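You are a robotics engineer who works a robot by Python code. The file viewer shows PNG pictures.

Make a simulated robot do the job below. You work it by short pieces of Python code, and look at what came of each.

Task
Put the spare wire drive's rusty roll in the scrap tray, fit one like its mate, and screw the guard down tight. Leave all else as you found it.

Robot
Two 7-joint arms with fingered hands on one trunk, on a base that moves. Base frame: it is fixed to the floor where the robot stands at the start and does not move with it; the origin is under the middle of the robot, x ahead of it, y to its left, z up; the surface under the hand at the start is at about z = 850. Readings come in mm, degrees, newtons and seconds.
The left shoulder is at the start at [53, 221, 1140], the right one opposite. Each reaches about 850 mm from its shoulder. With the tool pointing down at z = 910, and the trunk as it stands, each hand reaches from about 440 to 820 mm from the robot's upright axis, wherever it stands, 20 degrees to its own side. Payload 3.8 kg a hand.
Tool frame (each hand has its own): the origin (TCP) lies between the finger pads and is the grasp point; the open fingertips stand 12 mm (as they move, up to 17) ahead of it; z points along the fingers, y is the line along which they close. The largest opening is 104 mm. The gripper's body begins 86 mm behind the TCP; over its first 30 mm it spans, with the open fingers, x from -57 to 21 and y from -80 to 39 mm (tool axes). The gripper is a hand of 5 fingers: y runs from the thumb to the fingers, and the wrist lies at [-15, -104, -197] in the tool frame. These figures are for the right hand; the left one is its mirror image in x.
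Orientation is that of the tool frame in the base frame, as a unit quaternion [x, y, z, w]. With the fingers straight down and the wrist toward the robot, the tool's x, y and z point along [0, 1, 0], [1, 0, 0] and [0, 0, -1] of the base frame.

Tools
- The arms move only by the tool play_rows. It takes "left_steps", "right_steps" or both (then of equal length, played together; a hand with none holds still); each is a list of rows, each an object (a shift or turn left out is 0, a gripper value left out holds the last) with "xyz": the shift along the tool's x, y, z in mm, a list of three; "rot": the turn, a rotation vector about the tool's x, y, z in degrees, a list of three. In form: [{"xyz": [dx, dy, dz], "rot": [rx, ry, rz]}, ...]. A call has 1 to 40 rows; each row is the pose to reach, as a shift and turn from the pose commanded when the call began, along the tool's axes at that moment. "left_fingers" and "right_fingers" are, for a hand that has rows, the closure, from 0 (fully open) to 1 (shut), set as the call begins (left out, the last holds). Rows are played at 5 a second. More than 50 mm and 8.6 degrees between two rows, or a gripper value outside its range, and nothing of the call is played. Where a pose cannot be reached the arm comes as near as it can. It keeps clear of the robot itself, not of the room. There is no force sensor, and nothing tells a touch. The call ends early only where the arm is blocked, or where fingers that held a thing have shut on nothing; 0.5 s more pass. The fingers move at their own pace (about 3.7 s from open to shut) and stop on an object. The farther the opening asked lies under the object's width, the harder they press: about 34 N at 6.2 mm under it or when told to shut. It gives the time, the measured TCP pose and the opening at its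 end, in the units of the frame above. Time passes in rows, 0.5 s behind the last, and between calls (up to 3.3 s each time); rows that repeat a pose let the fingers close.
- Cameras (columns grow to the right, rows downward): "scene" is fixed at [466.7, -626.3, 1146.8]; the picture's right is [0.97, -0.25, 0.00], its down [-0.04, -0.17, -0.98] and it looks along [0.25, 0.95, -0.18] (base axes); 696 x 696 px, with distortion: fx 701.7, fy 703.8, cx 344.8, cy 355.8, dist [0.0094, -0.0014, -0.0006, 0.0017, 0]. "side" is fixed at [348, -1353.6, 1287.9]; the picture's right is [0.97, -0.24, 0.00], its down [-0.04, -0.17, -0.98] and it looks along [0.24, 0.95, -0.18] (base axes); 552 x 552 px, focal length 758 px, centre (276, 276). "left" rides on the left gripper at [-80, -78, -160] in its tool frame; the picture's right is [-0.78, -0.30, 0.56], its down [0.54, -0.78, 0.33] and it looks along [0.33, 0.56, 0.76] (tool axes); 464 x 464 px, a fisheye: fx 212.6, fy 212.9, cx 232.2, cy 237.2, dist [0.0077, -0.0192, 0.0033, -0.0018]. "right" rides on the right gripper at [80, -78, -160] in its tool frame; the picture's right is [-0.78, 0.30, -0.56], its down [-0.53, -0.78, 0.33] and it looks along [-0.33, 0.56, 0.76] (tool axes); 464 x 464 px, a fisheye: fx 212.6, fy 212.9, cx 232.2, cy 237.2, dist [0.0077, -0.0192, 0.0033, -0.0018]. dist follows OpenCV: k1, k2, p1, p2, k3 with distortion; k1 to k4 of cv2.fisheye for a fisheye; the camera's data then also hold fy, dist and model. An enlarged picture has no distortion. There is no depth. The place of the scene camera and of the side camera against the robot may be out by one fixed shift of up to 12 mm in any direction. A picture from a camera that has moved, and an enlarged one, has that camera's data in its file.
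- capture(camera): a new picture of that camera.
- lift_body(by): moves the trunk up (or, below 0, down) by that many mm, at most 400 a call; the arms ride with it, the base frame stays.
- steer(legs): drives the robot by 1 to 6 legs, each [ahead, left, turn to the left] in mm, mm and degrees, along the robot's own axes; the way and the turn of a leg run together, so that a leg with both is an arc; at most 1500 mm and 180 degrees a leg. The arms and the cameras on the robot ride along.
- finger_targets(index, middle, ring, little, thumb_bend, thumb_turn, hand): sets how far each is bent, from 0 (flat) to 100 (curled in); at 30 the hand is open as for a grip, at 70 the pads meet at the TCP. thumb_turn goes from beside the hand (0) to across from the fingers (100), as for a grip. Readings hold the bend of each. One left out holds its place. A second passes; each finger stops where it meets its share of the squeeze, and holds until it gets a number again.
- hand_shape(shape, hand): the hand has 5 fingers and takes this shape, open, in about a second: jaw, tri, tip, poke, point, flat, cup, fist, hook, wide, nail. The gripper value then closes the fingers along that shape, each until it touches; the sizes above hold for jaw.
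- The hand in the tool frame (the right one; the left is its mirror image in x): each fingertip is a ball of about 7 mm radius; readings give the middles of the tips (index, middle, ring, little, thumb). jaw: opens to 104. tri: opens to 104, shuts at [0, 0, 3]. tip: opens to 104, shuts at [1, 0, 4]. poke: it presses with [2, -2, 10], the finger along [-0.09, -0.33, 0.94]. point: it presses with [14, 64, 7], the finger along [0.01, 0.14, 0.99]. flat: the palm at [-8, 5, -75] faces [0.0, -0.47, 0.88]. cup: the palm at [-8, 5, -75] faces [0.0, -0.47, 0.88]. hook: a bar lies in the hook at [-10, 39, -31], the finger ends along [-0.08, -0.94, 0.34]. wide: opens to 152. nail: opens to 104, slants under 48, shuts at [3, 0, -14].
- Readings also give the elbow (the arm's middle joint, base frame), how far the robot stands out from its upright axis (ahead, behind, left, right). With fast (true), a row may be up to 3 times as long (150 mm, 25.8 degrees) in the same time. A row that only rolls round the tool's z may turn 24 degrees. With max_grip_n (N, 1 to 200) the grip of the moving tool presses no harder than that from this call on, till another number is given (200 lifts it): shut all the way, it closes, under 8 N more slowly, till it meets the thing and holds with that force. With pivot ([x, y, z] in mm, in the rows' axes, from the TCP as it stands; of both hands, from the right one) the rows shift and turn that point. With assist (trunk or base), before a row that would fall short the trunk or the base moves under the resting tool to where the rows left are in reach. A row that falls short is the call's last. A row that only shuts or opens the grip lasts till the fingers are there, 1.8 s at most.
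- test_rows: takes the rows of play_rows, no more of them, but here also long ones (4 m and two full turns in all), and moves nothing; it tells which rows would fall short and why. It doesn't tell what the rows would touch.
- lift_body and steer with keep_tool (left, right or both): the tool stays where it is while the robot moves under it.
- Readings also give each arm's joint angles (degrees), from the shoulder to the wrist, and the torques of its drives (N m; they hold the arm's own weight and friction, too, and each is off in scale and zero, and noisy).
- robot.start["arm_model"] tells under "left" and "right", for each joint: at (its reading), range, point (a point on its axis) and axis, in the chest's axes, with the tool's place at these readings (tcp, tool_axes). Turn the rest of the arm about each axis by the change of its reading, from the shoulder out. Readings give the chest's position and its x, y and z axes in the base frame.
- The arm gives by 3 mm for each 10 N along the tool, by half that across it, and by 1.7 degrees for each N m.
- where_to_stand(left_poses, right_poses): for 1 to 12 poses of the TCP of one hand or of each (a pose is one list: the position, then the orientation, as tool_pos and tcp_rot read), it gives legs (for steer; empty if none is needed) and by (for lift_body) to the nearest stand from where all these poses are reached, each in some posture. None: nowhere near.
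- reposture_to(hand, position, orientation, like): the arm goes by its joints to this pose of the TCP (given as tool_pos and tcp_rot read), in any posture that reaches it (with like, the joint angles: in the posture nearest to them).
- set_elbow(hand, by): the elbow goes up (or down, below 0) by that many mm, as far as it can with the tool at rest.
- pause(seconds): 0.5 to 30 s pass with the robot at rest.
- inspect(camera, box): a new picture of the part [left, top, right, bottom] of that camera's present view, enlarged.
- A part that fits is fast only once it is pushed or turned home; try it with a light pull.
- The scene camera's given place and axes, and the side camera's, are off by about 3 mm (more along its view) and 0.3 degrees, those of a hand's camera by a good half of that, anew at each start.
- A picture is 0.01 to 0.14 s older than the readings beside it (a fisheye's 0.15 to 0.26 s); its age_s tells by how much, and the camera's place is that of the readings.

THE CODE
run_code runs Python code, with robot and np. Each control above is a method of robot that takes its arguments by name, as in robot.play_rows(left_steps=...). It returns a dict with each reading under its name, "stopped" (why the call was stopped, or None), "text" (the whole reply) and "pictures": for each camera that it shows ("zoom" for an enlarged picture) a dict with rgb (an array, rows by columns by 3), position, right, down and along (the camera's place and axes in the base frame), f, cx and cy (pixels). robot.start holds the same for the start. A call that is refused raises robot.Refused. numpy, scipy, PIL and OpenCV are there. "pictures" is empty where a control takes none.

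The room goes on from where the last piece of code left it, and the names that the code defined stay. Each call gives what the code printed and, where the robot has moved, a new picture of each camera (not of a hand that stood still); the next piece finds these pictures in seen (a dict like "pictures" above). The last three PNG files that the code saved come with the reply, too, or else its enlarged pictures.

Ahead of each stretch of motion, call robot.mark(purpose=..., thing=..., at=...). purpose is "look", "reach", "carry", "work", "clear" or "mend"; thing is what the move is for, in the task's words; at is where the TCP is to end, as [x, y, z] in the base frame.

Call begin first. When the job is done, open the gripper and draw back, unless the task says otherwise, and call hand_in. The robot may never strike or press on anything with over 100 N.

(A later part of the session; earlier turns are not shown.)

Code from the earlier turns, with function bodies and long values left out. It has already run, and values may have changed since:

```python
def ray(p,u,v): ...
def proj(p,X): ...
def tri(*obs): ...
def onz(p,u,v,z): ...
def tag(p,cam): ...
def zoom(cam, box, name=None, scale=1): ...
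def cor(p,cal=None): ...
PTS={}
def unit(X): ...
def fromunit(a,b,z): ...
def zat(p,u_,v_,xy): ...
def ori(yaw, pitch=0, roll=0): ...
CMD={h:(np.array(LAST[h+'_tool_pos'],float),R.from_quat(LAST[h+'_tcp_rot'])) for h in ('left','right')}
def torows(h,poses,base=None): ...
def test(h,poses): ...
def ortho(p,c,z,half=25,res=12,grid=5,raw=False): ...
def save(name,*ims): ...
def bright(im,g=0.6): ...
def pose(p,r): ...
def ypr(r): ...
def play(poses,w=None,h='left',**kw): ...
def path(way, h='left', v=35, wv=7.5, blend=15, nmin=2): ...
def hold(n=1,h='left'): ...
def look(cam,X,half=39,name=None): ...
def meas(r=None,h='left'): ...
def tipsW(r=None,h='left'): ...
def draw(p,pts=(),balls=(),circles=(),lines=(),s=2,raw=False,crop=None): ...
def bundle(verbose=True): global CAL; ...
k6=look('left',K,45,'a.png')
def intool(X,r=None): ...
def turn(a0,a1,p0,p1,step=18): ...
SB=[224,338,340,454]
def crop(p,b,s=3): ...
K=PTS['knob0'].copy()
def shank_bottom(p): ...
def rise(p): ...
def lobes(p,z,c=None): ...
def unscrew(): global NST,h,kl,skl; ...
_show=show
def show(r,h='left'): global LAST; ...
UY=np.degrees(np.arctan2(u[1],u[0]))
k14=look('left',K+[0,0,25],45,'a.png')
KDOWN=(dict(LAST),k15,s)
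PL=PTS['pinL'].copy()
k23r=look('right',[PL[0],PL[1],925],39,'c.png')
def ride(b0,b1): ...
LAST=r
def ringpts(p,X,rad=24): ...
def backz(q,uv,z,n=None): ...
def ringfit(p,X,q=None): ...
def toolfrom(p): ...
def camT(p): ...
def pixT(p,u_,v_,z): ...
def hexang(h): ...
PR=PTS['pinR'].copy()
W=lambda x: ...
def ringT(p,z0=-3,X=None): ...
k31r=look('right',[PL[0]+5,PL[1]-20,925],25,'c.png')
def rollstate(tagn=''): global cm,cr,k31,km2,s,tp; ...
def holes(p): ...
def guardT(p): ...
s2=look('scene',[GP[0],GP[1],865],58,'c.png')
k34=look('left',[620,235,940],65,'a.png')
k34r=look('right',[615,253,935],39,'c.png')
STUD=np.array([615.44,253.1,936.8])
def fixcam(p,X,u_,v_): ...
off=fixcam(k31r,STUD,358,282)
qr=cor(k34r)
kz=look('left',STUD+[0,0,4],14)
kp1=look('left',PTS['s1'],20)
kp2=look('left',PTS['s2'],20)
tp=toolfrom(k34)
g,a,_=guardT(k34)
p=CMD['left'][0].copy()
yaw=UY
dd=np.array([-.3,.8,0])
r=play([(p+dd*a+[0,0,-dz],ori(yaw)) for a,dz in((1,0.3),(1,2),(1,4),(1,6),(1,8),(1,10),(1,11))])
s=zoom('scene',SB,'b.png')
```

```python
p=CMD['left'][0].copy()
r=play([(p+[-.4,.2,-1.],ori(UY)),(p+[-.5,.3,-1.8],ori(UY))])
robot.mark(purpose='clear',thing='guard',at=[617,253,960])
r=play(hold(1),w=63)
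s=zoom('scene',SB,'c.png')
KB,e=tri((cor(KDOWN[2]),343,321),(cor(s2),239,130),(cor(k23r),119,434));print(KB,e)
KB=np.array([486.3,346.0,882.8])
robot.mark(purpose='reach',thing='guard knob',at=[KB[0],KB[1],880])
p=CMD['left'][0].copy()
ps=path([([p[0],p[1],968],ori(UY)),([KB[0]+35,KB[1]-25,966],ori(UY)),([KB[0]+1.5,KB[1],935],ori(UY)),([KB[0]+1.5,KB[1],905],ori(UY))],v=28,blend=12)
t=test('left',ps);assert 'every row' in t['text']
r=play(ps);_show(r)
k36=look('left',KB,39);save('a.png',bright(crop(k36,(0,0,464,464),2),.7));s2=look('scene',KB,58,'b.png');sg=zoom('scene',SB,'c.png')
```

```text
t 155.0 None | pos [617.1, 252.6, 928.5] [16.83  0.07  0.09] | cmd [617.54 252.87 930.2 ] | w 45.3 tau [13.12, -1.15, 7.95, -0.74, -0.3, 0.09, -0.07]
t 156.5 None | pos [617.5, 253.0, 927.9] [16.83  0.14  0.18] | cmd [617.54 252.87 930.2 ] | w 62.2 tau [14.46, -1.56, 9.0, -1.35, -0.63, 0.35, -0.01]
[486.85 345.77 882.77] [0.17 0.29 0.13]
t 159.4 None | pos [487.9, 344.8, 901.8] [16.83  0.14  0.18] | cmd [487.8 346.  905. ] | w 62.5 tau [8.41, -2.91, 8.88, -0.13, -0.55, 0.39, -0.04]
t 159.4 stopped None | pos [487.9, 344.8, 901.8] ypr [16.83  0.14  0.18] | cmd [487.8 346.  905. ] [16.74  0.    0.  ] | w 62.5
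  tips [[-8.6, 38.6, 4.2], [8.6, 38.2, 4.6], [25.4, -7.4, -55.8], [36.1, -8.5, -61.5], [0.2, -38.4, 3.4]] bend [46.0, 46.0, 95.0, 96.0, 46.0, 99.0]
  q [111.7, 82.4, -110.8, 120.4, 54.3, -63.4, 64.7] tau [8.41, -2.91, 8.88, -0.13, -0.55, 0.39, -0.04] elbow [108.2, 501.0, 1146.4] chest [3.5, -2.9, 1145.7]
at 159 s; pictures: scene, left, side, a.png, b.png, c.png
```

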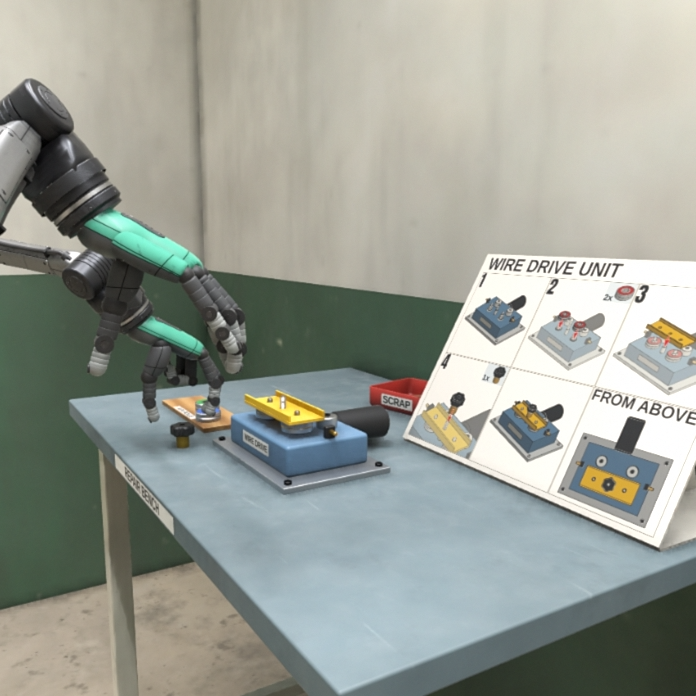

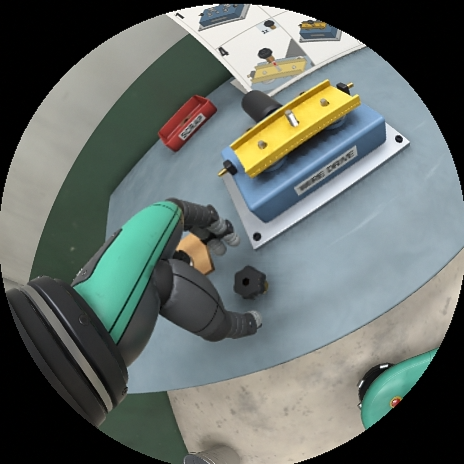

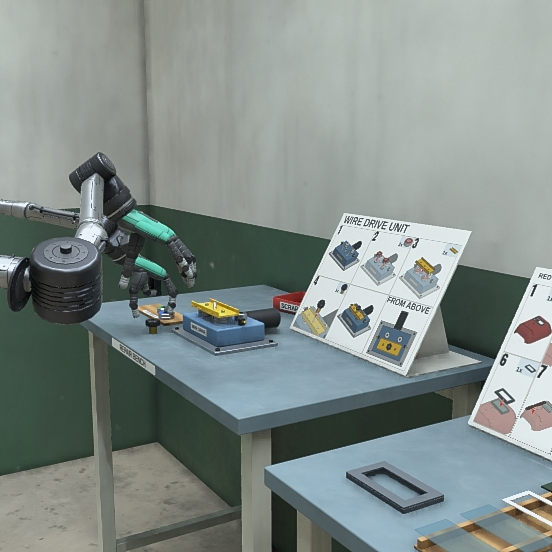

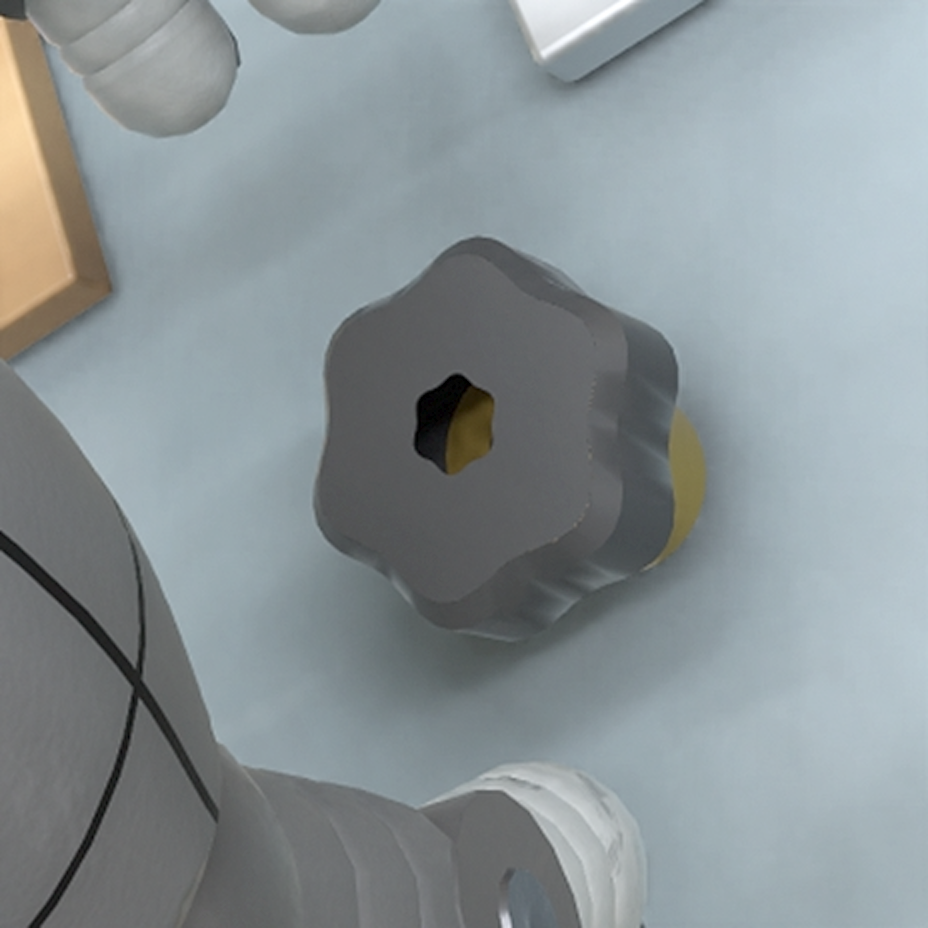

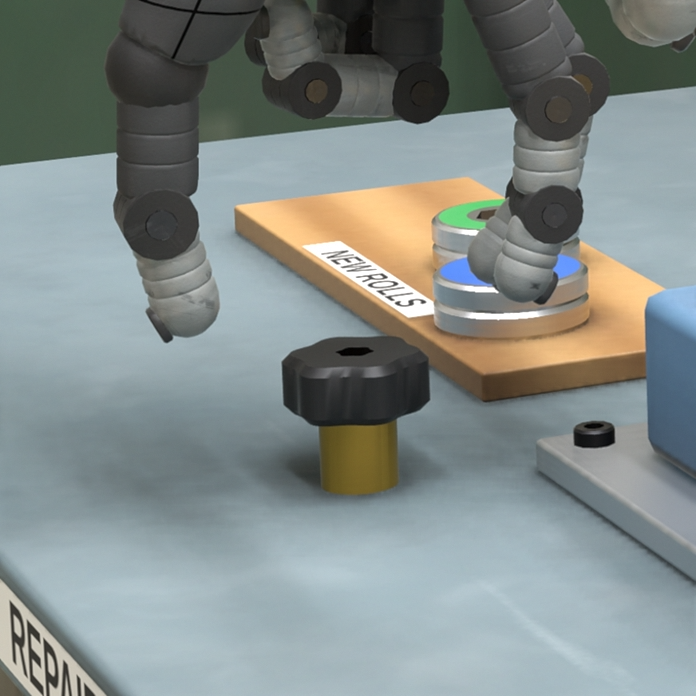

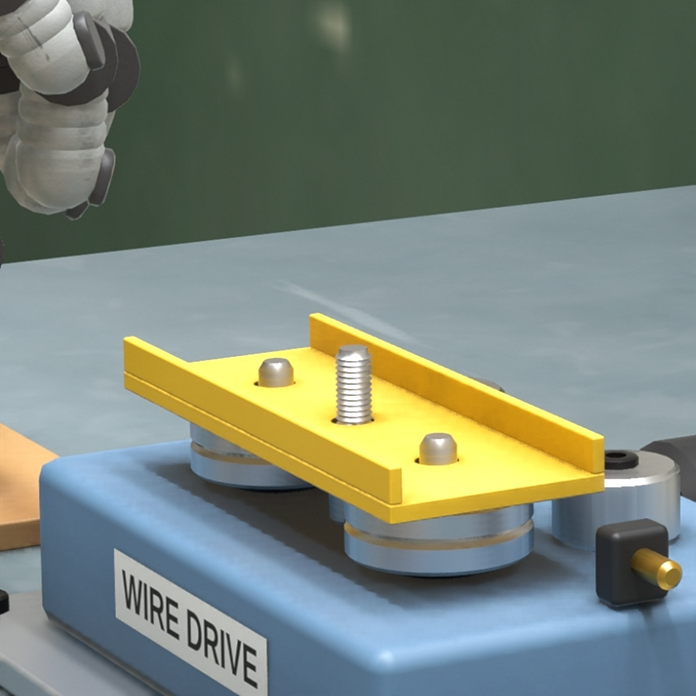

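```python
KB=np.array([486.85,345.77,882.77])
tp=toolfrom(k36);zt_=((tp[0][2]+LAST['left_tool_pos'][2])/2-KB[2]);print(tp[0],zt_)
hx=np.array([pixT(k36,u_/2-.25,v_/2-.25,zt_) for u_,v_ in [(458,373),(493,393),(492,446),(452,475),(415,453),(418,402)]]);kc=hx.mean(0)
print('knob in tool',kc,hexang(hx),'ref held',pixT(k14,206,194,-2.3),'k6',pixT(k6,227,223,-3.9))
p,q=CMD['left'];mv=kc-np.array([-0.3,-0.3,-2.8]);print(mv)
assert np.abs(mv[:2]).max()<4
rows=[(p+q.apply([mv[0]*a,mv[1]*a,mv[2]*b]),q) for a,b in((.4,.08),(.8,.25),(1,.45),(1,.65),(1,.83),(1,.95),(1,1))]
r=play(rows,w=40)
k37=look('left',KB,39);save('a.png',bright(crop(k37,(0,0,464,464),2),.7));s2=look('scene',KB,58,'b.png')
```

```text
[488.03 345.19 900.96] 18.60912388676502
knob in tool [ 0.82  0.74 18.61] -24.18505792375551 ref held [ 0.51  1.25 -2.3 ] k6 [-0.44  1.08 -3.9 ]
[ 1.12  1.04 21.41]
t 161.0 None | pos [486.2, 346.5, 881.6] [16.83  0.14  0.18] | cmd [488.48 347.37 883.59] | w 39.9 tau [8.03, -2.38, 8.51, 0.24, -0.68, 0.38, 0.0]
at 161 s; pictures: scene, left, side, a.png, b.png
```

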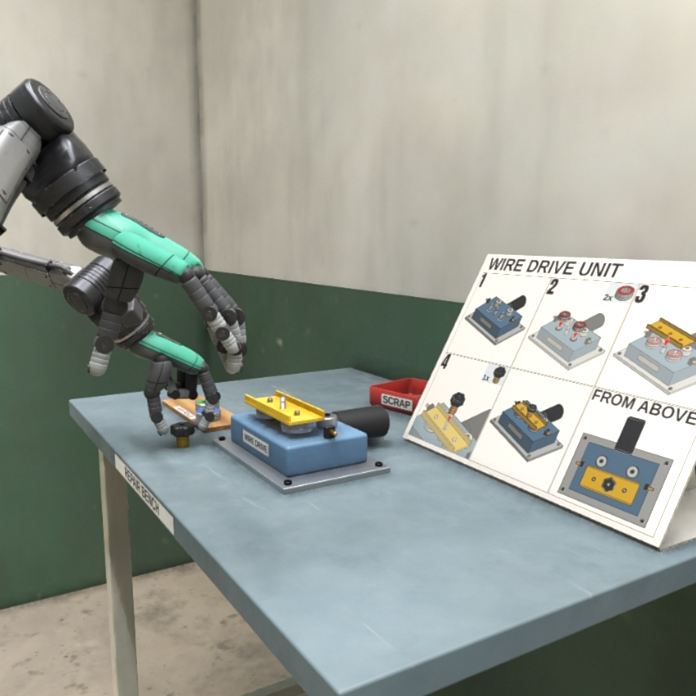

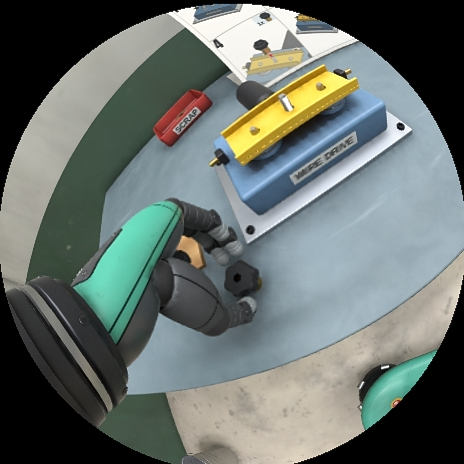

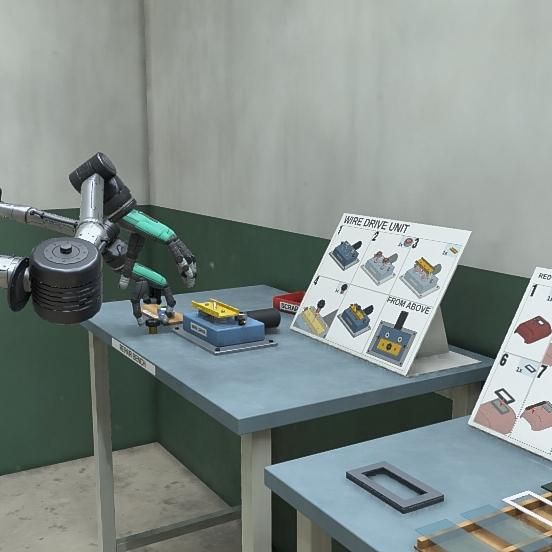

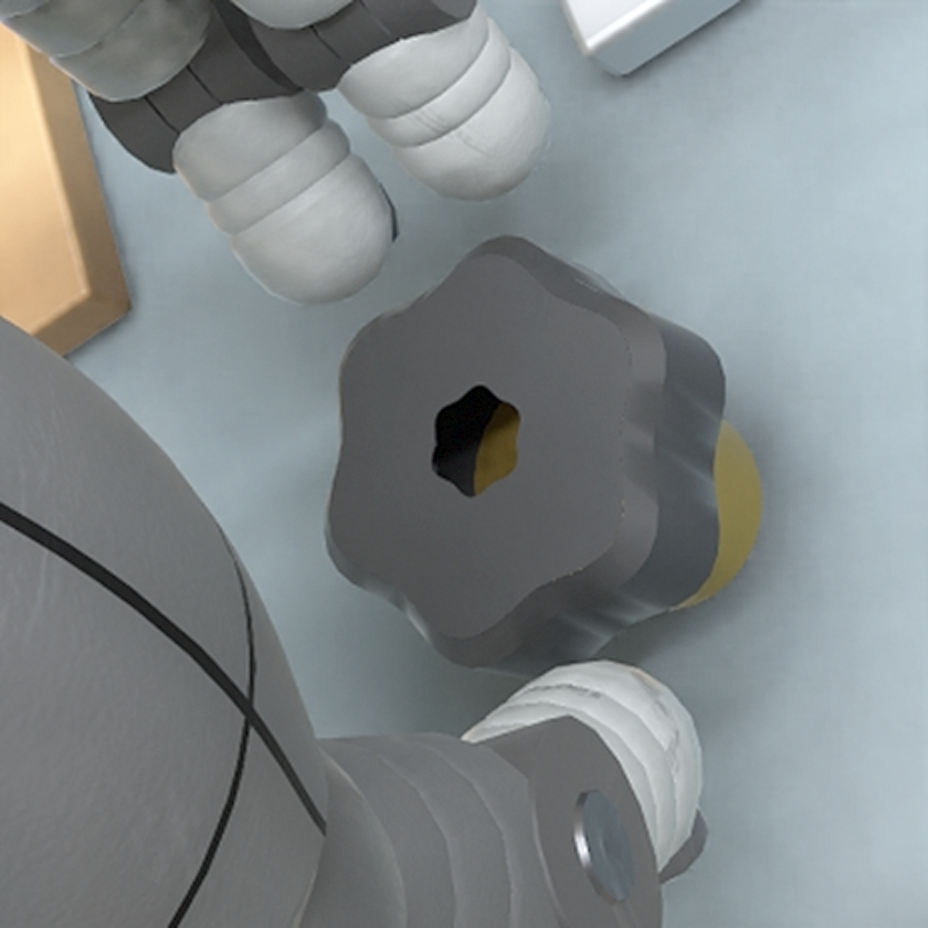

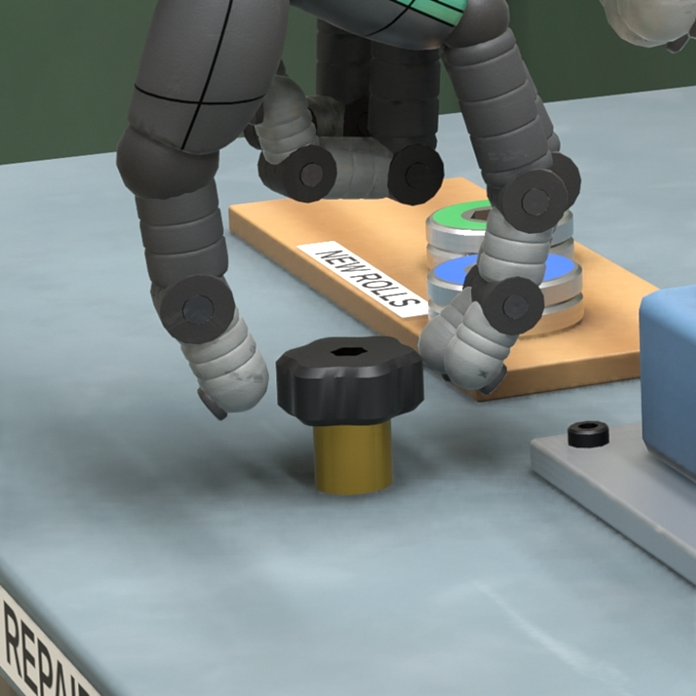

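```python
tp=toolfrom(k37);zt_=((tp[0][2]+LAST['left_tool_pos'][2])/2-KB[2]);kc=pixT(k37,237.8,220,zt_);print(tp[0],kc)
p,q=CMD['left'];mv=np.clip(kc-np.array([-0.3,0,-2.6]),-2,2)*[.6,.6,1]
r=play([(p+q.apply(mv*.6),ori(20)),(p+q.apply(mv),ori(22))])
r=play(hold(1),w=0,max_grip_n=10);_show(r)
k37=look('left',KB,39);s2=look('scene',KB,58);save('c.png',bright(k37['rgb'],.7),crop(s2,(116,116,580,580),1))
assert 21<r['left_gripper_width']<31
robot.mark(purpose='carry',thing='guard knob',at=[615.5,253,956])
p,q=CMD['left']
ps=path([([p[0],p[1],935],ori(28)),([p[0]+40,p[1]-30,988],ori(55)),([616.3,253,990],ori(93)),([616.3,253,976],ori(94))],v=28,blend=12)
t=test('left',ps);print(t['text']);assert 'every row' in t['text']
r=play(ps);_show(r)
k38=look('left',STUD+[0,0,25],45);save('a.png',bright(crop(k38,(0,0,464,464),2),.7));s=zoom('scene',SB);k38r=look('right',STUD+[0,0,8],22);save('b.png',s['rgb'],k38r['rgb'])
```

```text
[486.58 346.17 881.22] [-1.63 -0.28 -1.36]
t 161.9 None | pos [485.7, 345.6, 880.8] [22.02  0.25 -0.03] | cmd [488.54 346.56 882.35] | w 39.8 tau [8.16, -1.63, 8.62, 0.57, -0.72, 0.41, -0.05]
t 163.4 None | pos [485.8, 345.7, 880.3] [21.86  0.22  0.13] | cmd [488.54 346.56 882.35] | w 27.6 tau [8.37, -1.78, 8.69, 0.1, -0.64, 0.27, -0.02]
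t 163.4 stopped None | pos [485.8, 345.7, 880.3] ypr [21.86  0.22  0.13] | cmd [488.54 346.56 882.35] [22.  0.  0.] | w 27.6
  tips [[-8.3, 18.8, 2.3], [7.3, 19.1, 4.0], [24.8, -6.4, -60.0], [35.4, -6.7, -65.7], [0.3, -21.7, 2.9]] bend [61.0, 61.0, 98.0, 99.0, 59.0, 100.0]
  q [108.6, 80.7, -111.5, 119.9, 49.9, -64.3, 72.8] tau [8.37, -1.78, 8.69, 0.1, -0.64, 0.27, -0.02] elbow [118.1, 503.4, 1142.1] chest [3.6, -2.8, 1145.7]
every row is in reach
left fingertips at the last pose, as now bent (base frame): [[622.0, 272.0, 971.0], [607.0, 271.0, 970.0], [592.0, 243.0, 1034.0], [581.0, 242.0, 1040.0], [617.0, 230.0, 970.0]]
t 166.7 None | pos [614.9, 252.5, 972.5] [93.78 -0.24  0.22] | cmd [616.3 253.  976. ] | w 26.0 tau [17.95, -0.09, 6.35, -1.46, -0.69, -0.31, 0.03]
t 166.7 stopped None | pos [614.9, 252.5, 972.5] ypr [93.78 -0.24  0.22] | cmd [616.3 253.  976. ] [94.  0.  0.] | w 26.0
  tips [[-8.5, 18.8, 4.1], [8.9, 19.3, 3.5], [25.0, -4.7, -65.9], [36.4, -4.9, -70.8], [-0.8, -22.7, 3.1]] bend [61.0, 61.0, 100.0, 100.0, 59.0, 100.0]
  q [109.3, 22.7, -105.0, 58.3, 73.8, -108.6, 123.6] tau [17.95, -0.09, 6.35, -1.46, -0.69, -0.31, 0.03] elbow [317.9, 302.9, 1186.1] chest [3.8, -2.8, 1145.5]
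at 167 s; pictures: scene, left, side, c.png, a.png, b.png
```

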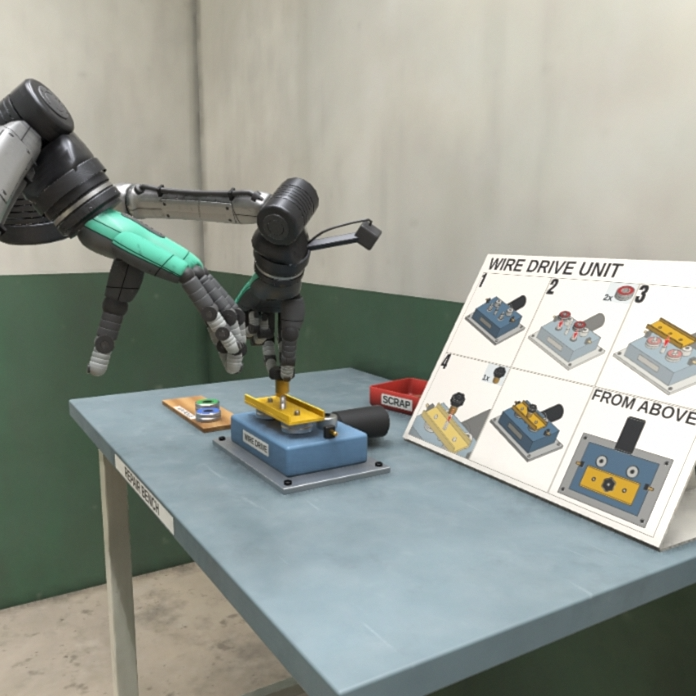

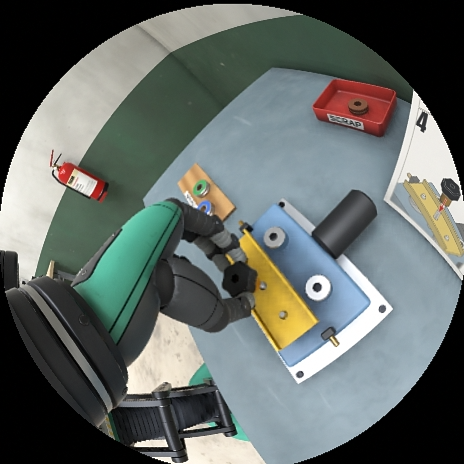

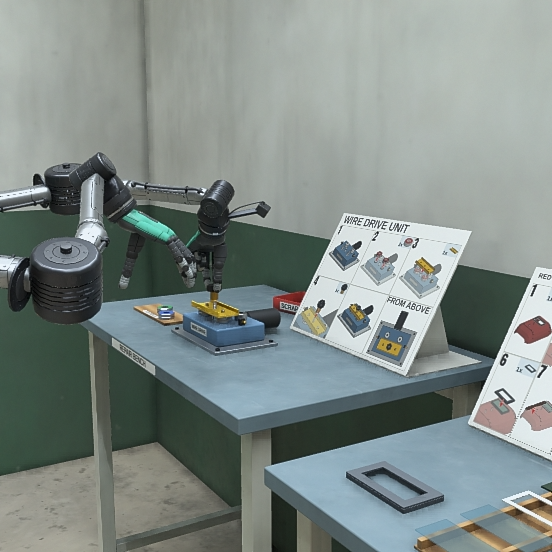

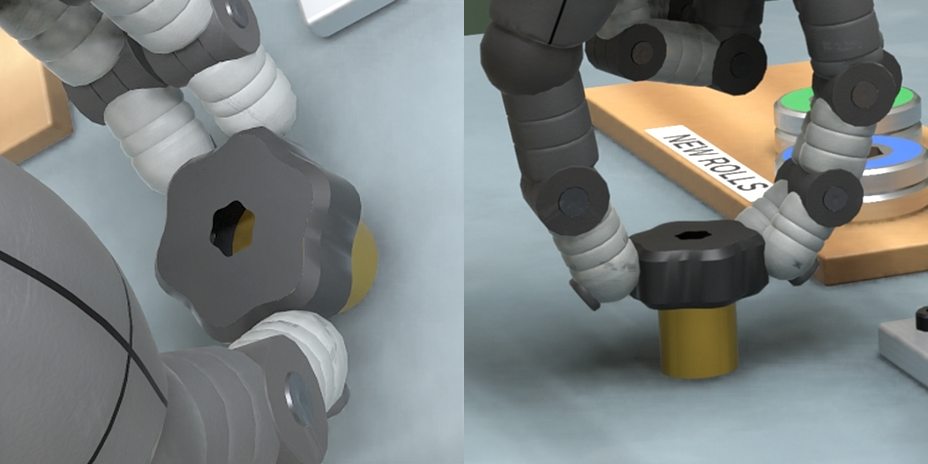

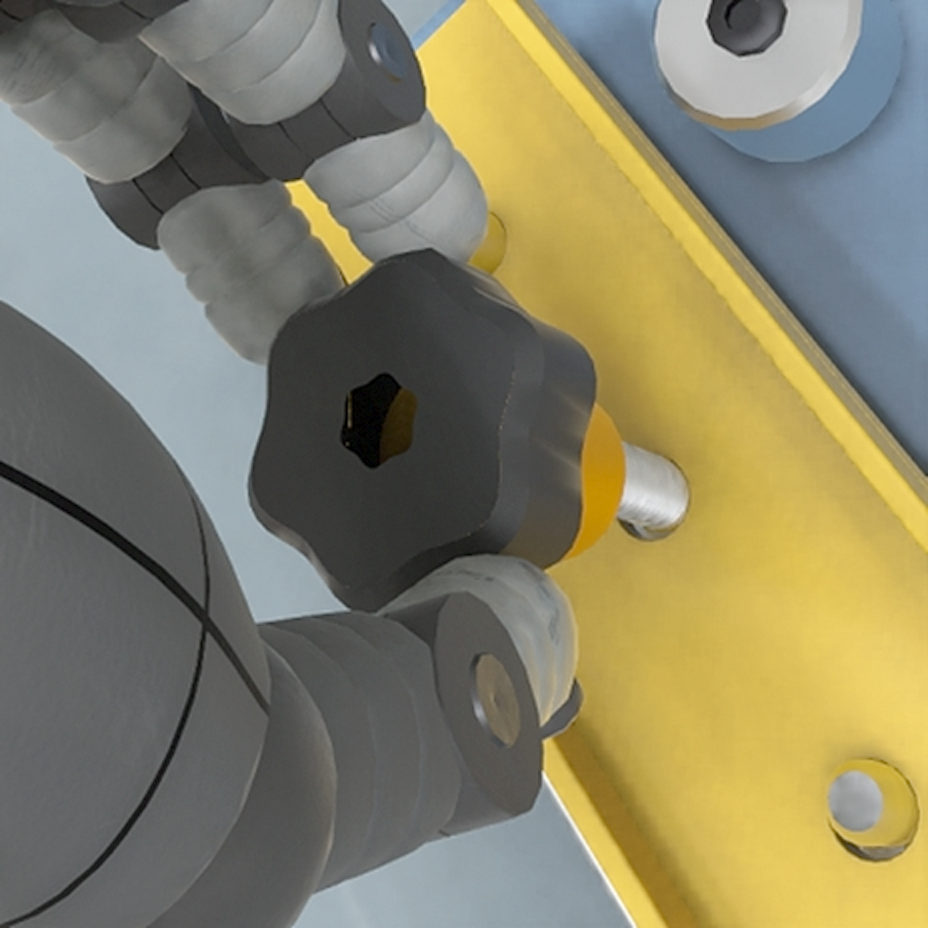

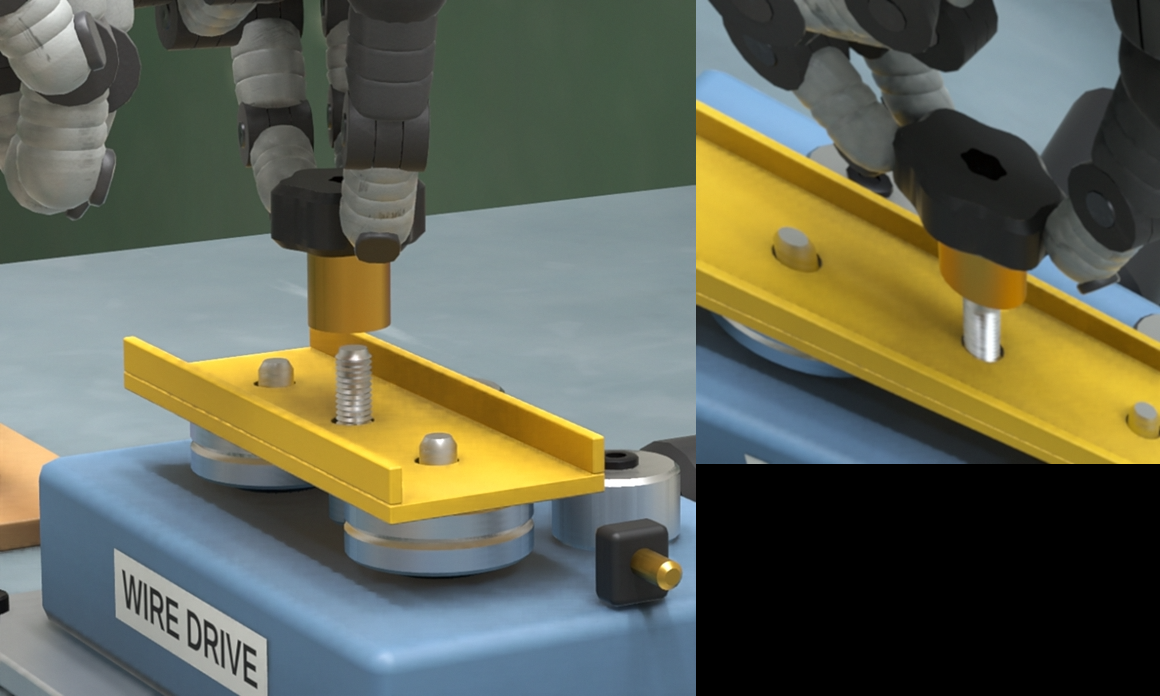

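```python
zb=zat(s,349.5,324,STUD);print('bottom',zb)
ql=cor(k38);a_=onz(ql,188.8,209.8,zb[2]+32.1);b_=onz(ql,427.8,400.8,925.9);print('top - stud (left cam)',a_-b_+PR-STUD)
qr=cor(k38r);qr['position']=qr['position']+(fixcam(k38r,PL,97,237)+fixcam(k38r,PR,448,411))/2
print('top - stud (right cam)',onz(qr,287.5,163,zb[2]+32.1)-STUD)
d1=(a_-b_+PR-STUD)[:2];dd=-np.r_[(d1+[-.88,-1.0])/2,0];print(dd)
assert np.linalg.norm(dd)<2
p=CMD['left'][0].copy()
r=play([(p+dd*.85*a+[0,0,-dz],ori(94)) for a,dz in((1,1),(1,2.5),(1,4.5),(1,6.5),(1,8.5),(1,10))]);_show(r)
k38=look('left',STUD+[0,0,20],45,'a.png');s=zoom('scene',SB);k38r=look('right',STUD+[0,0,8],22);save('b.png',s['rgb'],k38r['rgb'])
```

```text
bottom [614.76 253.21 942.16]
top - stud (left cam) [-2.52 -1.19 37.44]
top - stud (right cam) [ 1.2  -0.25 37.46]
[ 1.7   1.09 -0.  ]
Traceback (most recent call last):
  File "code58", line 7, in <module>
    assert np.linalg.norm(dd)<2
           ^^^^^^^^^^^^^^^^^^^^
AssertionError
at 167 s; pictures: none, as the robot has not moved
```

```python
ql=cor(k38);ql['position']=ql['position']+fixcam(k38,PR,427.8,400.8)
print(fixcam(k38,PR,427.8,400.8),fixcam(k38r,PL,97,237),fixcam(k38r,PR,448,411),toolfrom(k38)[0])
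X,e=tri((ql,188.8,209.8),(qr,287.5,163));print(X-STUD,X,e,proj(cor(s),X))
save('a.png',bright(draw(s,[X],circles=[([STUD[0],STUD[1],942.2],9)],s=4,crop=(255,150,445,370)),.7))
im=draw(dict(k38r,**{k:qr[k] for k in('position','right','down','along')}),[X],circles=[([STUD[0],STUD[1],942.2],9),([STUD[0],STUD[1],920.8],4.7),(PL,3),(PR,3)],raw=True)
save('b.png',im)
im=draw(dict(k38,**{k:ql[k] for k in('position','right','down','along')}),[X],circles=[([STUD[0],STUD[1],942.2],9),([STUD[0],STUD[1],920.8],4.7),(PR,3)],raw=True)
save('c.png',bright(im,.8))
```

```text
[-1.32 -1.49  0.22] [-1.24  0.8  -0.41] [-1.02  0.54 -0.67] [615.67 252.56 974.2 ]
[-1.3  -2.08 39.83] [614.14 251.02 976.63] [0.1 0.1] [345.29 170.57]
at 167 s; pictures: a.png, b.png, c.png
```

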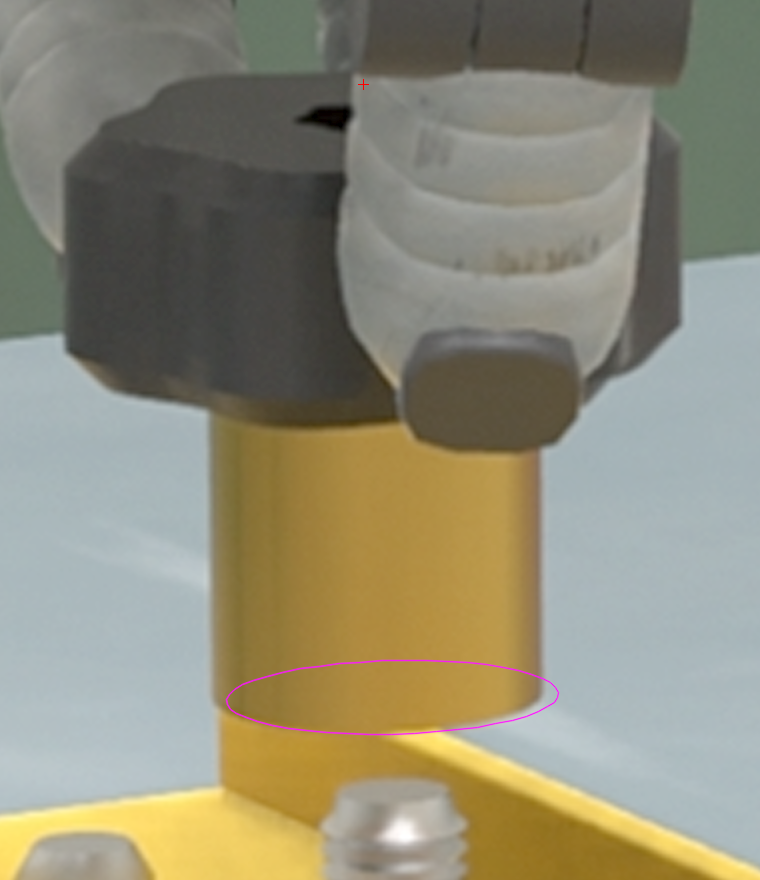

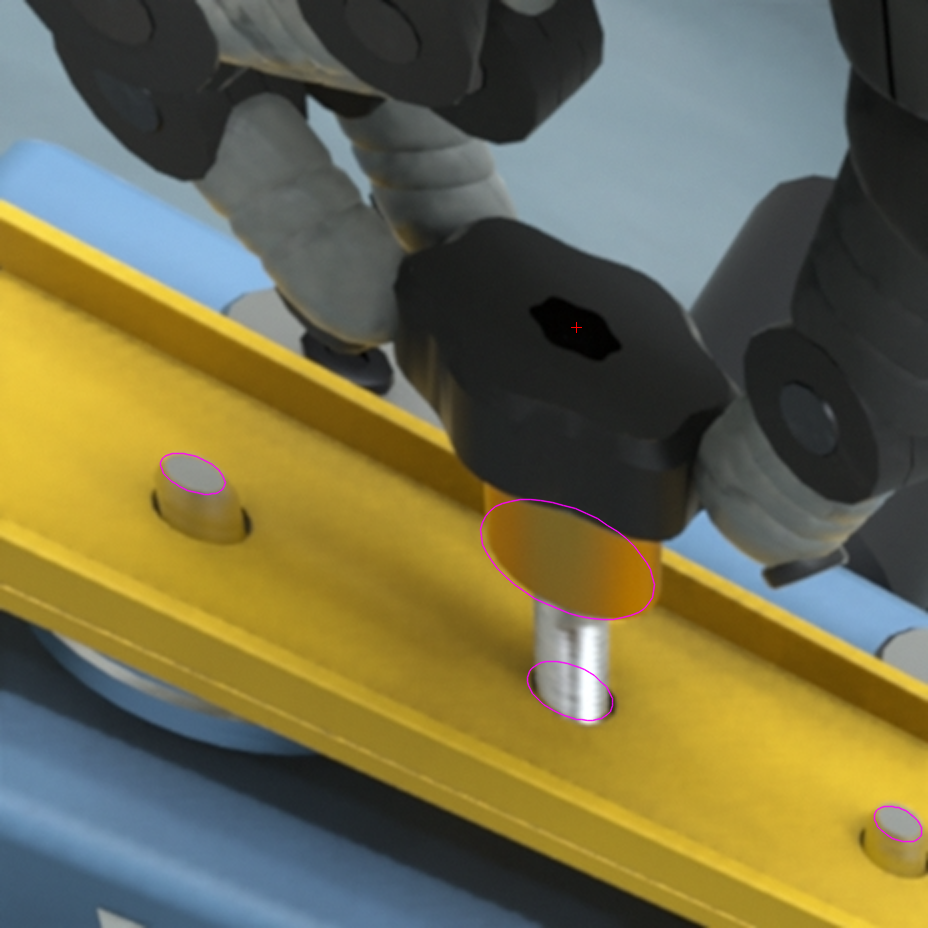

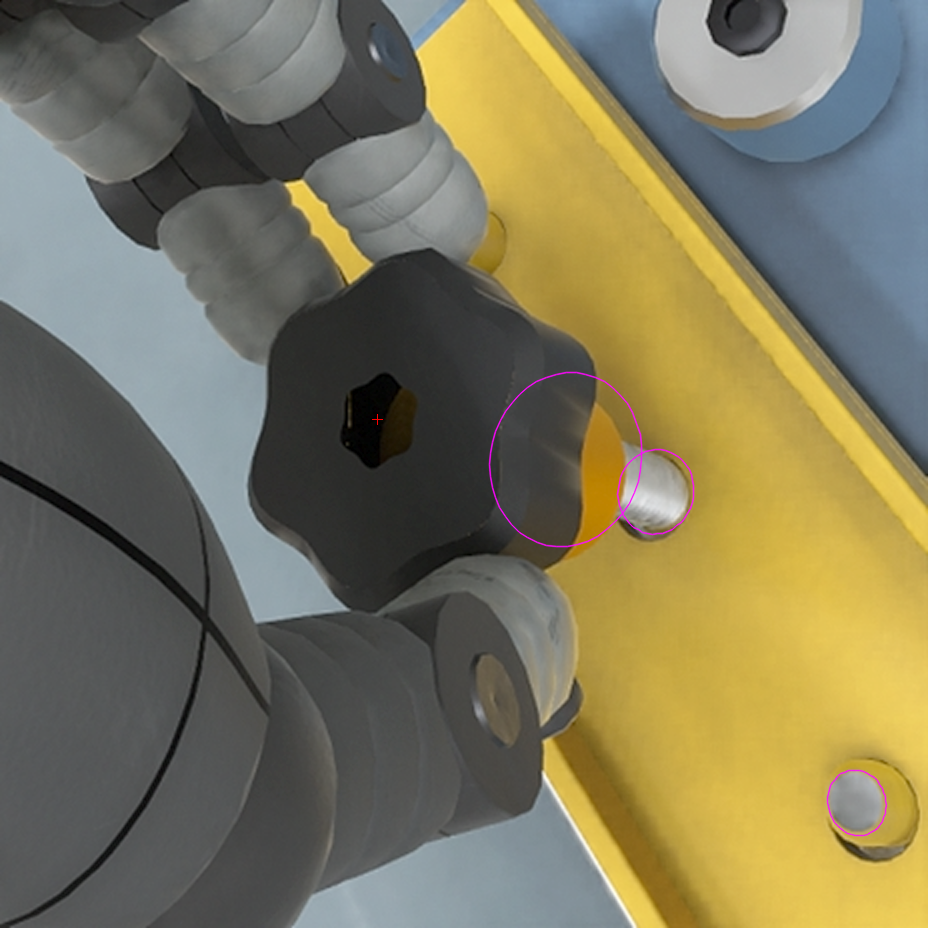

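```python
dd=np.array([1.0,0.9,0]);p=CMD['left'][0].copy()
r=play([(p+dd*a+[0,0,-dz],ori(94)) for a,dz in((1,1),(1,2.5),(1,4.5),(1,6.5),(1,8.5),(1,10))]);_show(r)
k38=look('left',STUD+[0,0,20],45,'a.png');s=zoom('scene',SB);k38r=look('right',STUD+[0,0,8],22);save('b.png',s['rgb'],k38r['rgb'])
```

```text
t 168.2 None | pos [616.8, 252.3, 962.2] [93.67 -0.24  0.22] | cmd [617.3 253.9 966. ] | w 25.8 tau [17.69, -1.01, 6.35, -1.71, -0.65, -0.37, 0.0]
t 168.2 stopped None | pos [616.8, 252.3, 962.2] ypr [93.67 -0.24  0.22] | cmd [617.3 253.9 966. ] [94.  0.  0.] | w 25.8
  tips [[-8.5, 18.8, 4.1], [8.9, 19.3, 3.5], [25.0, -4.7, -65.9], [36.4, -4.9, -70.8], [0.3, -22.4, 3.5]] bend [61.0, 61.0, 100.0, 100.0, 59.0, 100.0]
  q [108.2, 22.6, -105.0, 57.9, 73.3, -107.6, 123.8] tau [17.69, -1.01, 6.35, -1.71, -0.65, -0.37, 0.0] elbow [317.8, 305.5, 1180.0] chest [3.8, -2.9, 1145.5]
at 168 s; pictures: scene, left, side, a.png, b.png
```

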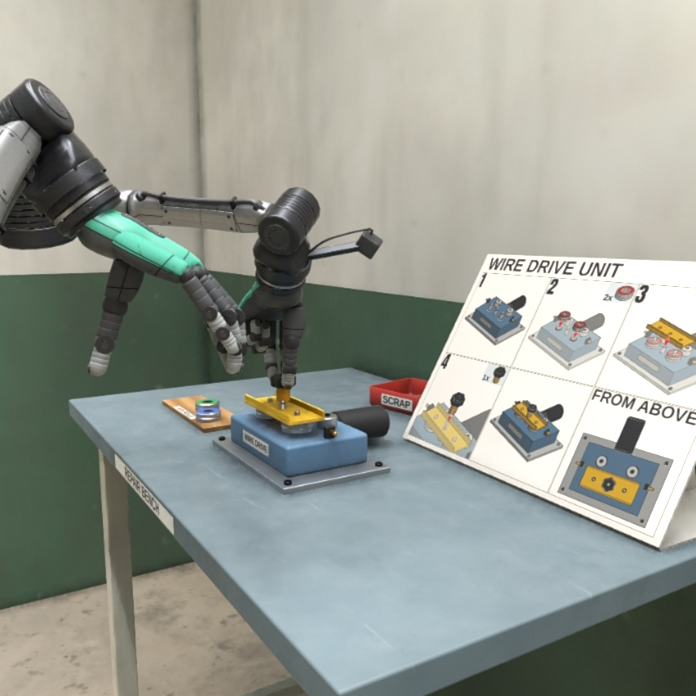

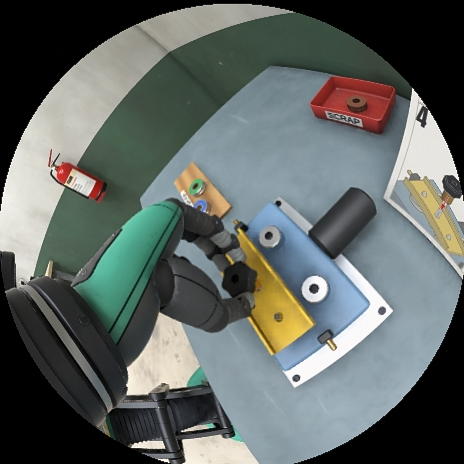

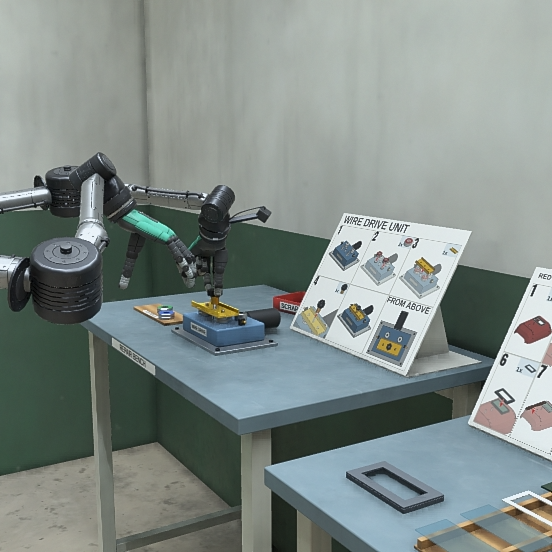

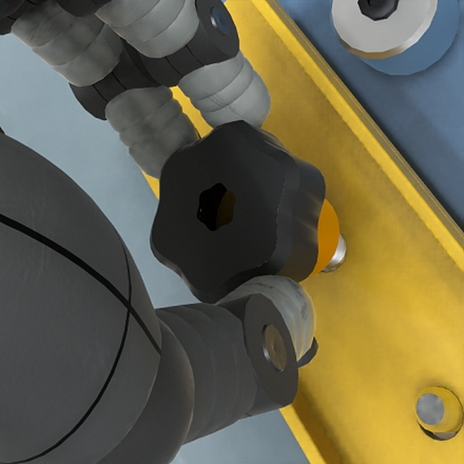

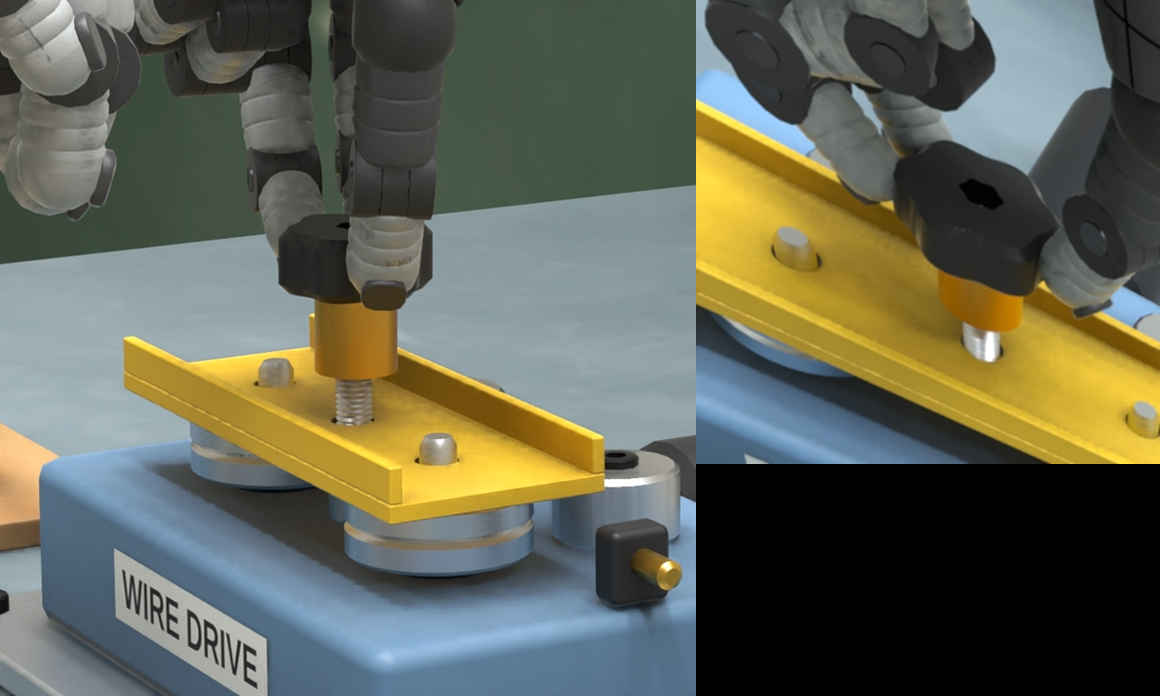

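```python
kt=pixT(k38,214,207,-1.6);print('knob in tool',kt,'rise',rise(s))
p=CMD['left'][0].copy();dd=np.array([-.5,-.1,0]);L=rise(s)-5.2+1.0
r=play([(p+dd+[0,0,-L*a],ori(94)) for a in(.25,.55,.8,1)])
s=zoom('scene',SB,'c.png');h=rise(s);print('rise',h)
p=CMD['left'][0].copy();off=np.array([kt[0],kt[1],0]);AX=p+ori(94).apply(off);print('axis in command frame',AX)
if h<6.6:
    robot.mark(purpose='work',thing='guard knob',at=[615.5,253,955])
    rows=[(pp-qq.apply(off),qq) for pp,qq in turn(94,-86,AX+[0,0,-.5],AX+[0,0,-1.5],15)]
    r=play(rows);_show(r)
    s=zoom('scene',SB,'b.png');print('rise',rise(s));k39=look('left',K+[0,0,5],45,'a.png')
```

```text
knob in tool [ 0.93  0.01 -1.6 ] rise 10.795264178037176
t 169.3 None | pos [615.6, 253.3, 956.9] [93.78 -0.23  0.11] | cmd [616.8 253.8 959.4] | w 25.8 tau [16.87, -1.06, 6.91, -1.12, -0.43, -0.01, 0.01]
rise 4.867667894767462
axis in command frame [615.87 253.75 959.4 ]
t 172.5 None | pos [613.9, 252.4, 955.6] [-86.1   -0.23  -0.01] | cmd [614.94 253.7  957.9 ] | w 25.6 tau [15.9, -1.32, 6.24, 0.56, 0.86, -0.35, -0.01]
t 172.5 stopped None | pos [613.9, 252.4, 955.6] ypr [-86.1   -0.23  -0.01] | cmd [614.94 253.7  957.9 ] [-86.   0.   0.] | w 25.6
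  tips [[-8.5, 18.8, 4.1], [8.1, 19.0, 3.9], [25.0, -4.7, -65.9], [36.4, -4.9, -70.8], [0.3, -22.4, 3.5]] bend [61.0, 61.0, 100.0, 100.0, 60.0, 100.0]
  q [98.6, 37.3, -86.5, 44.8, 124.0, -85.1, -79.3] tau [15.9, -1.32, 6.24, 0.56, 0.86, -0.35, -0.01] elbow [293.8, 372.4, 1142.3] chest [3.2, -2.3, 1144.2]
rise 4.216703554424629
at 172 s; pictures: scene, left, side, c.png, b.png, a.png
```

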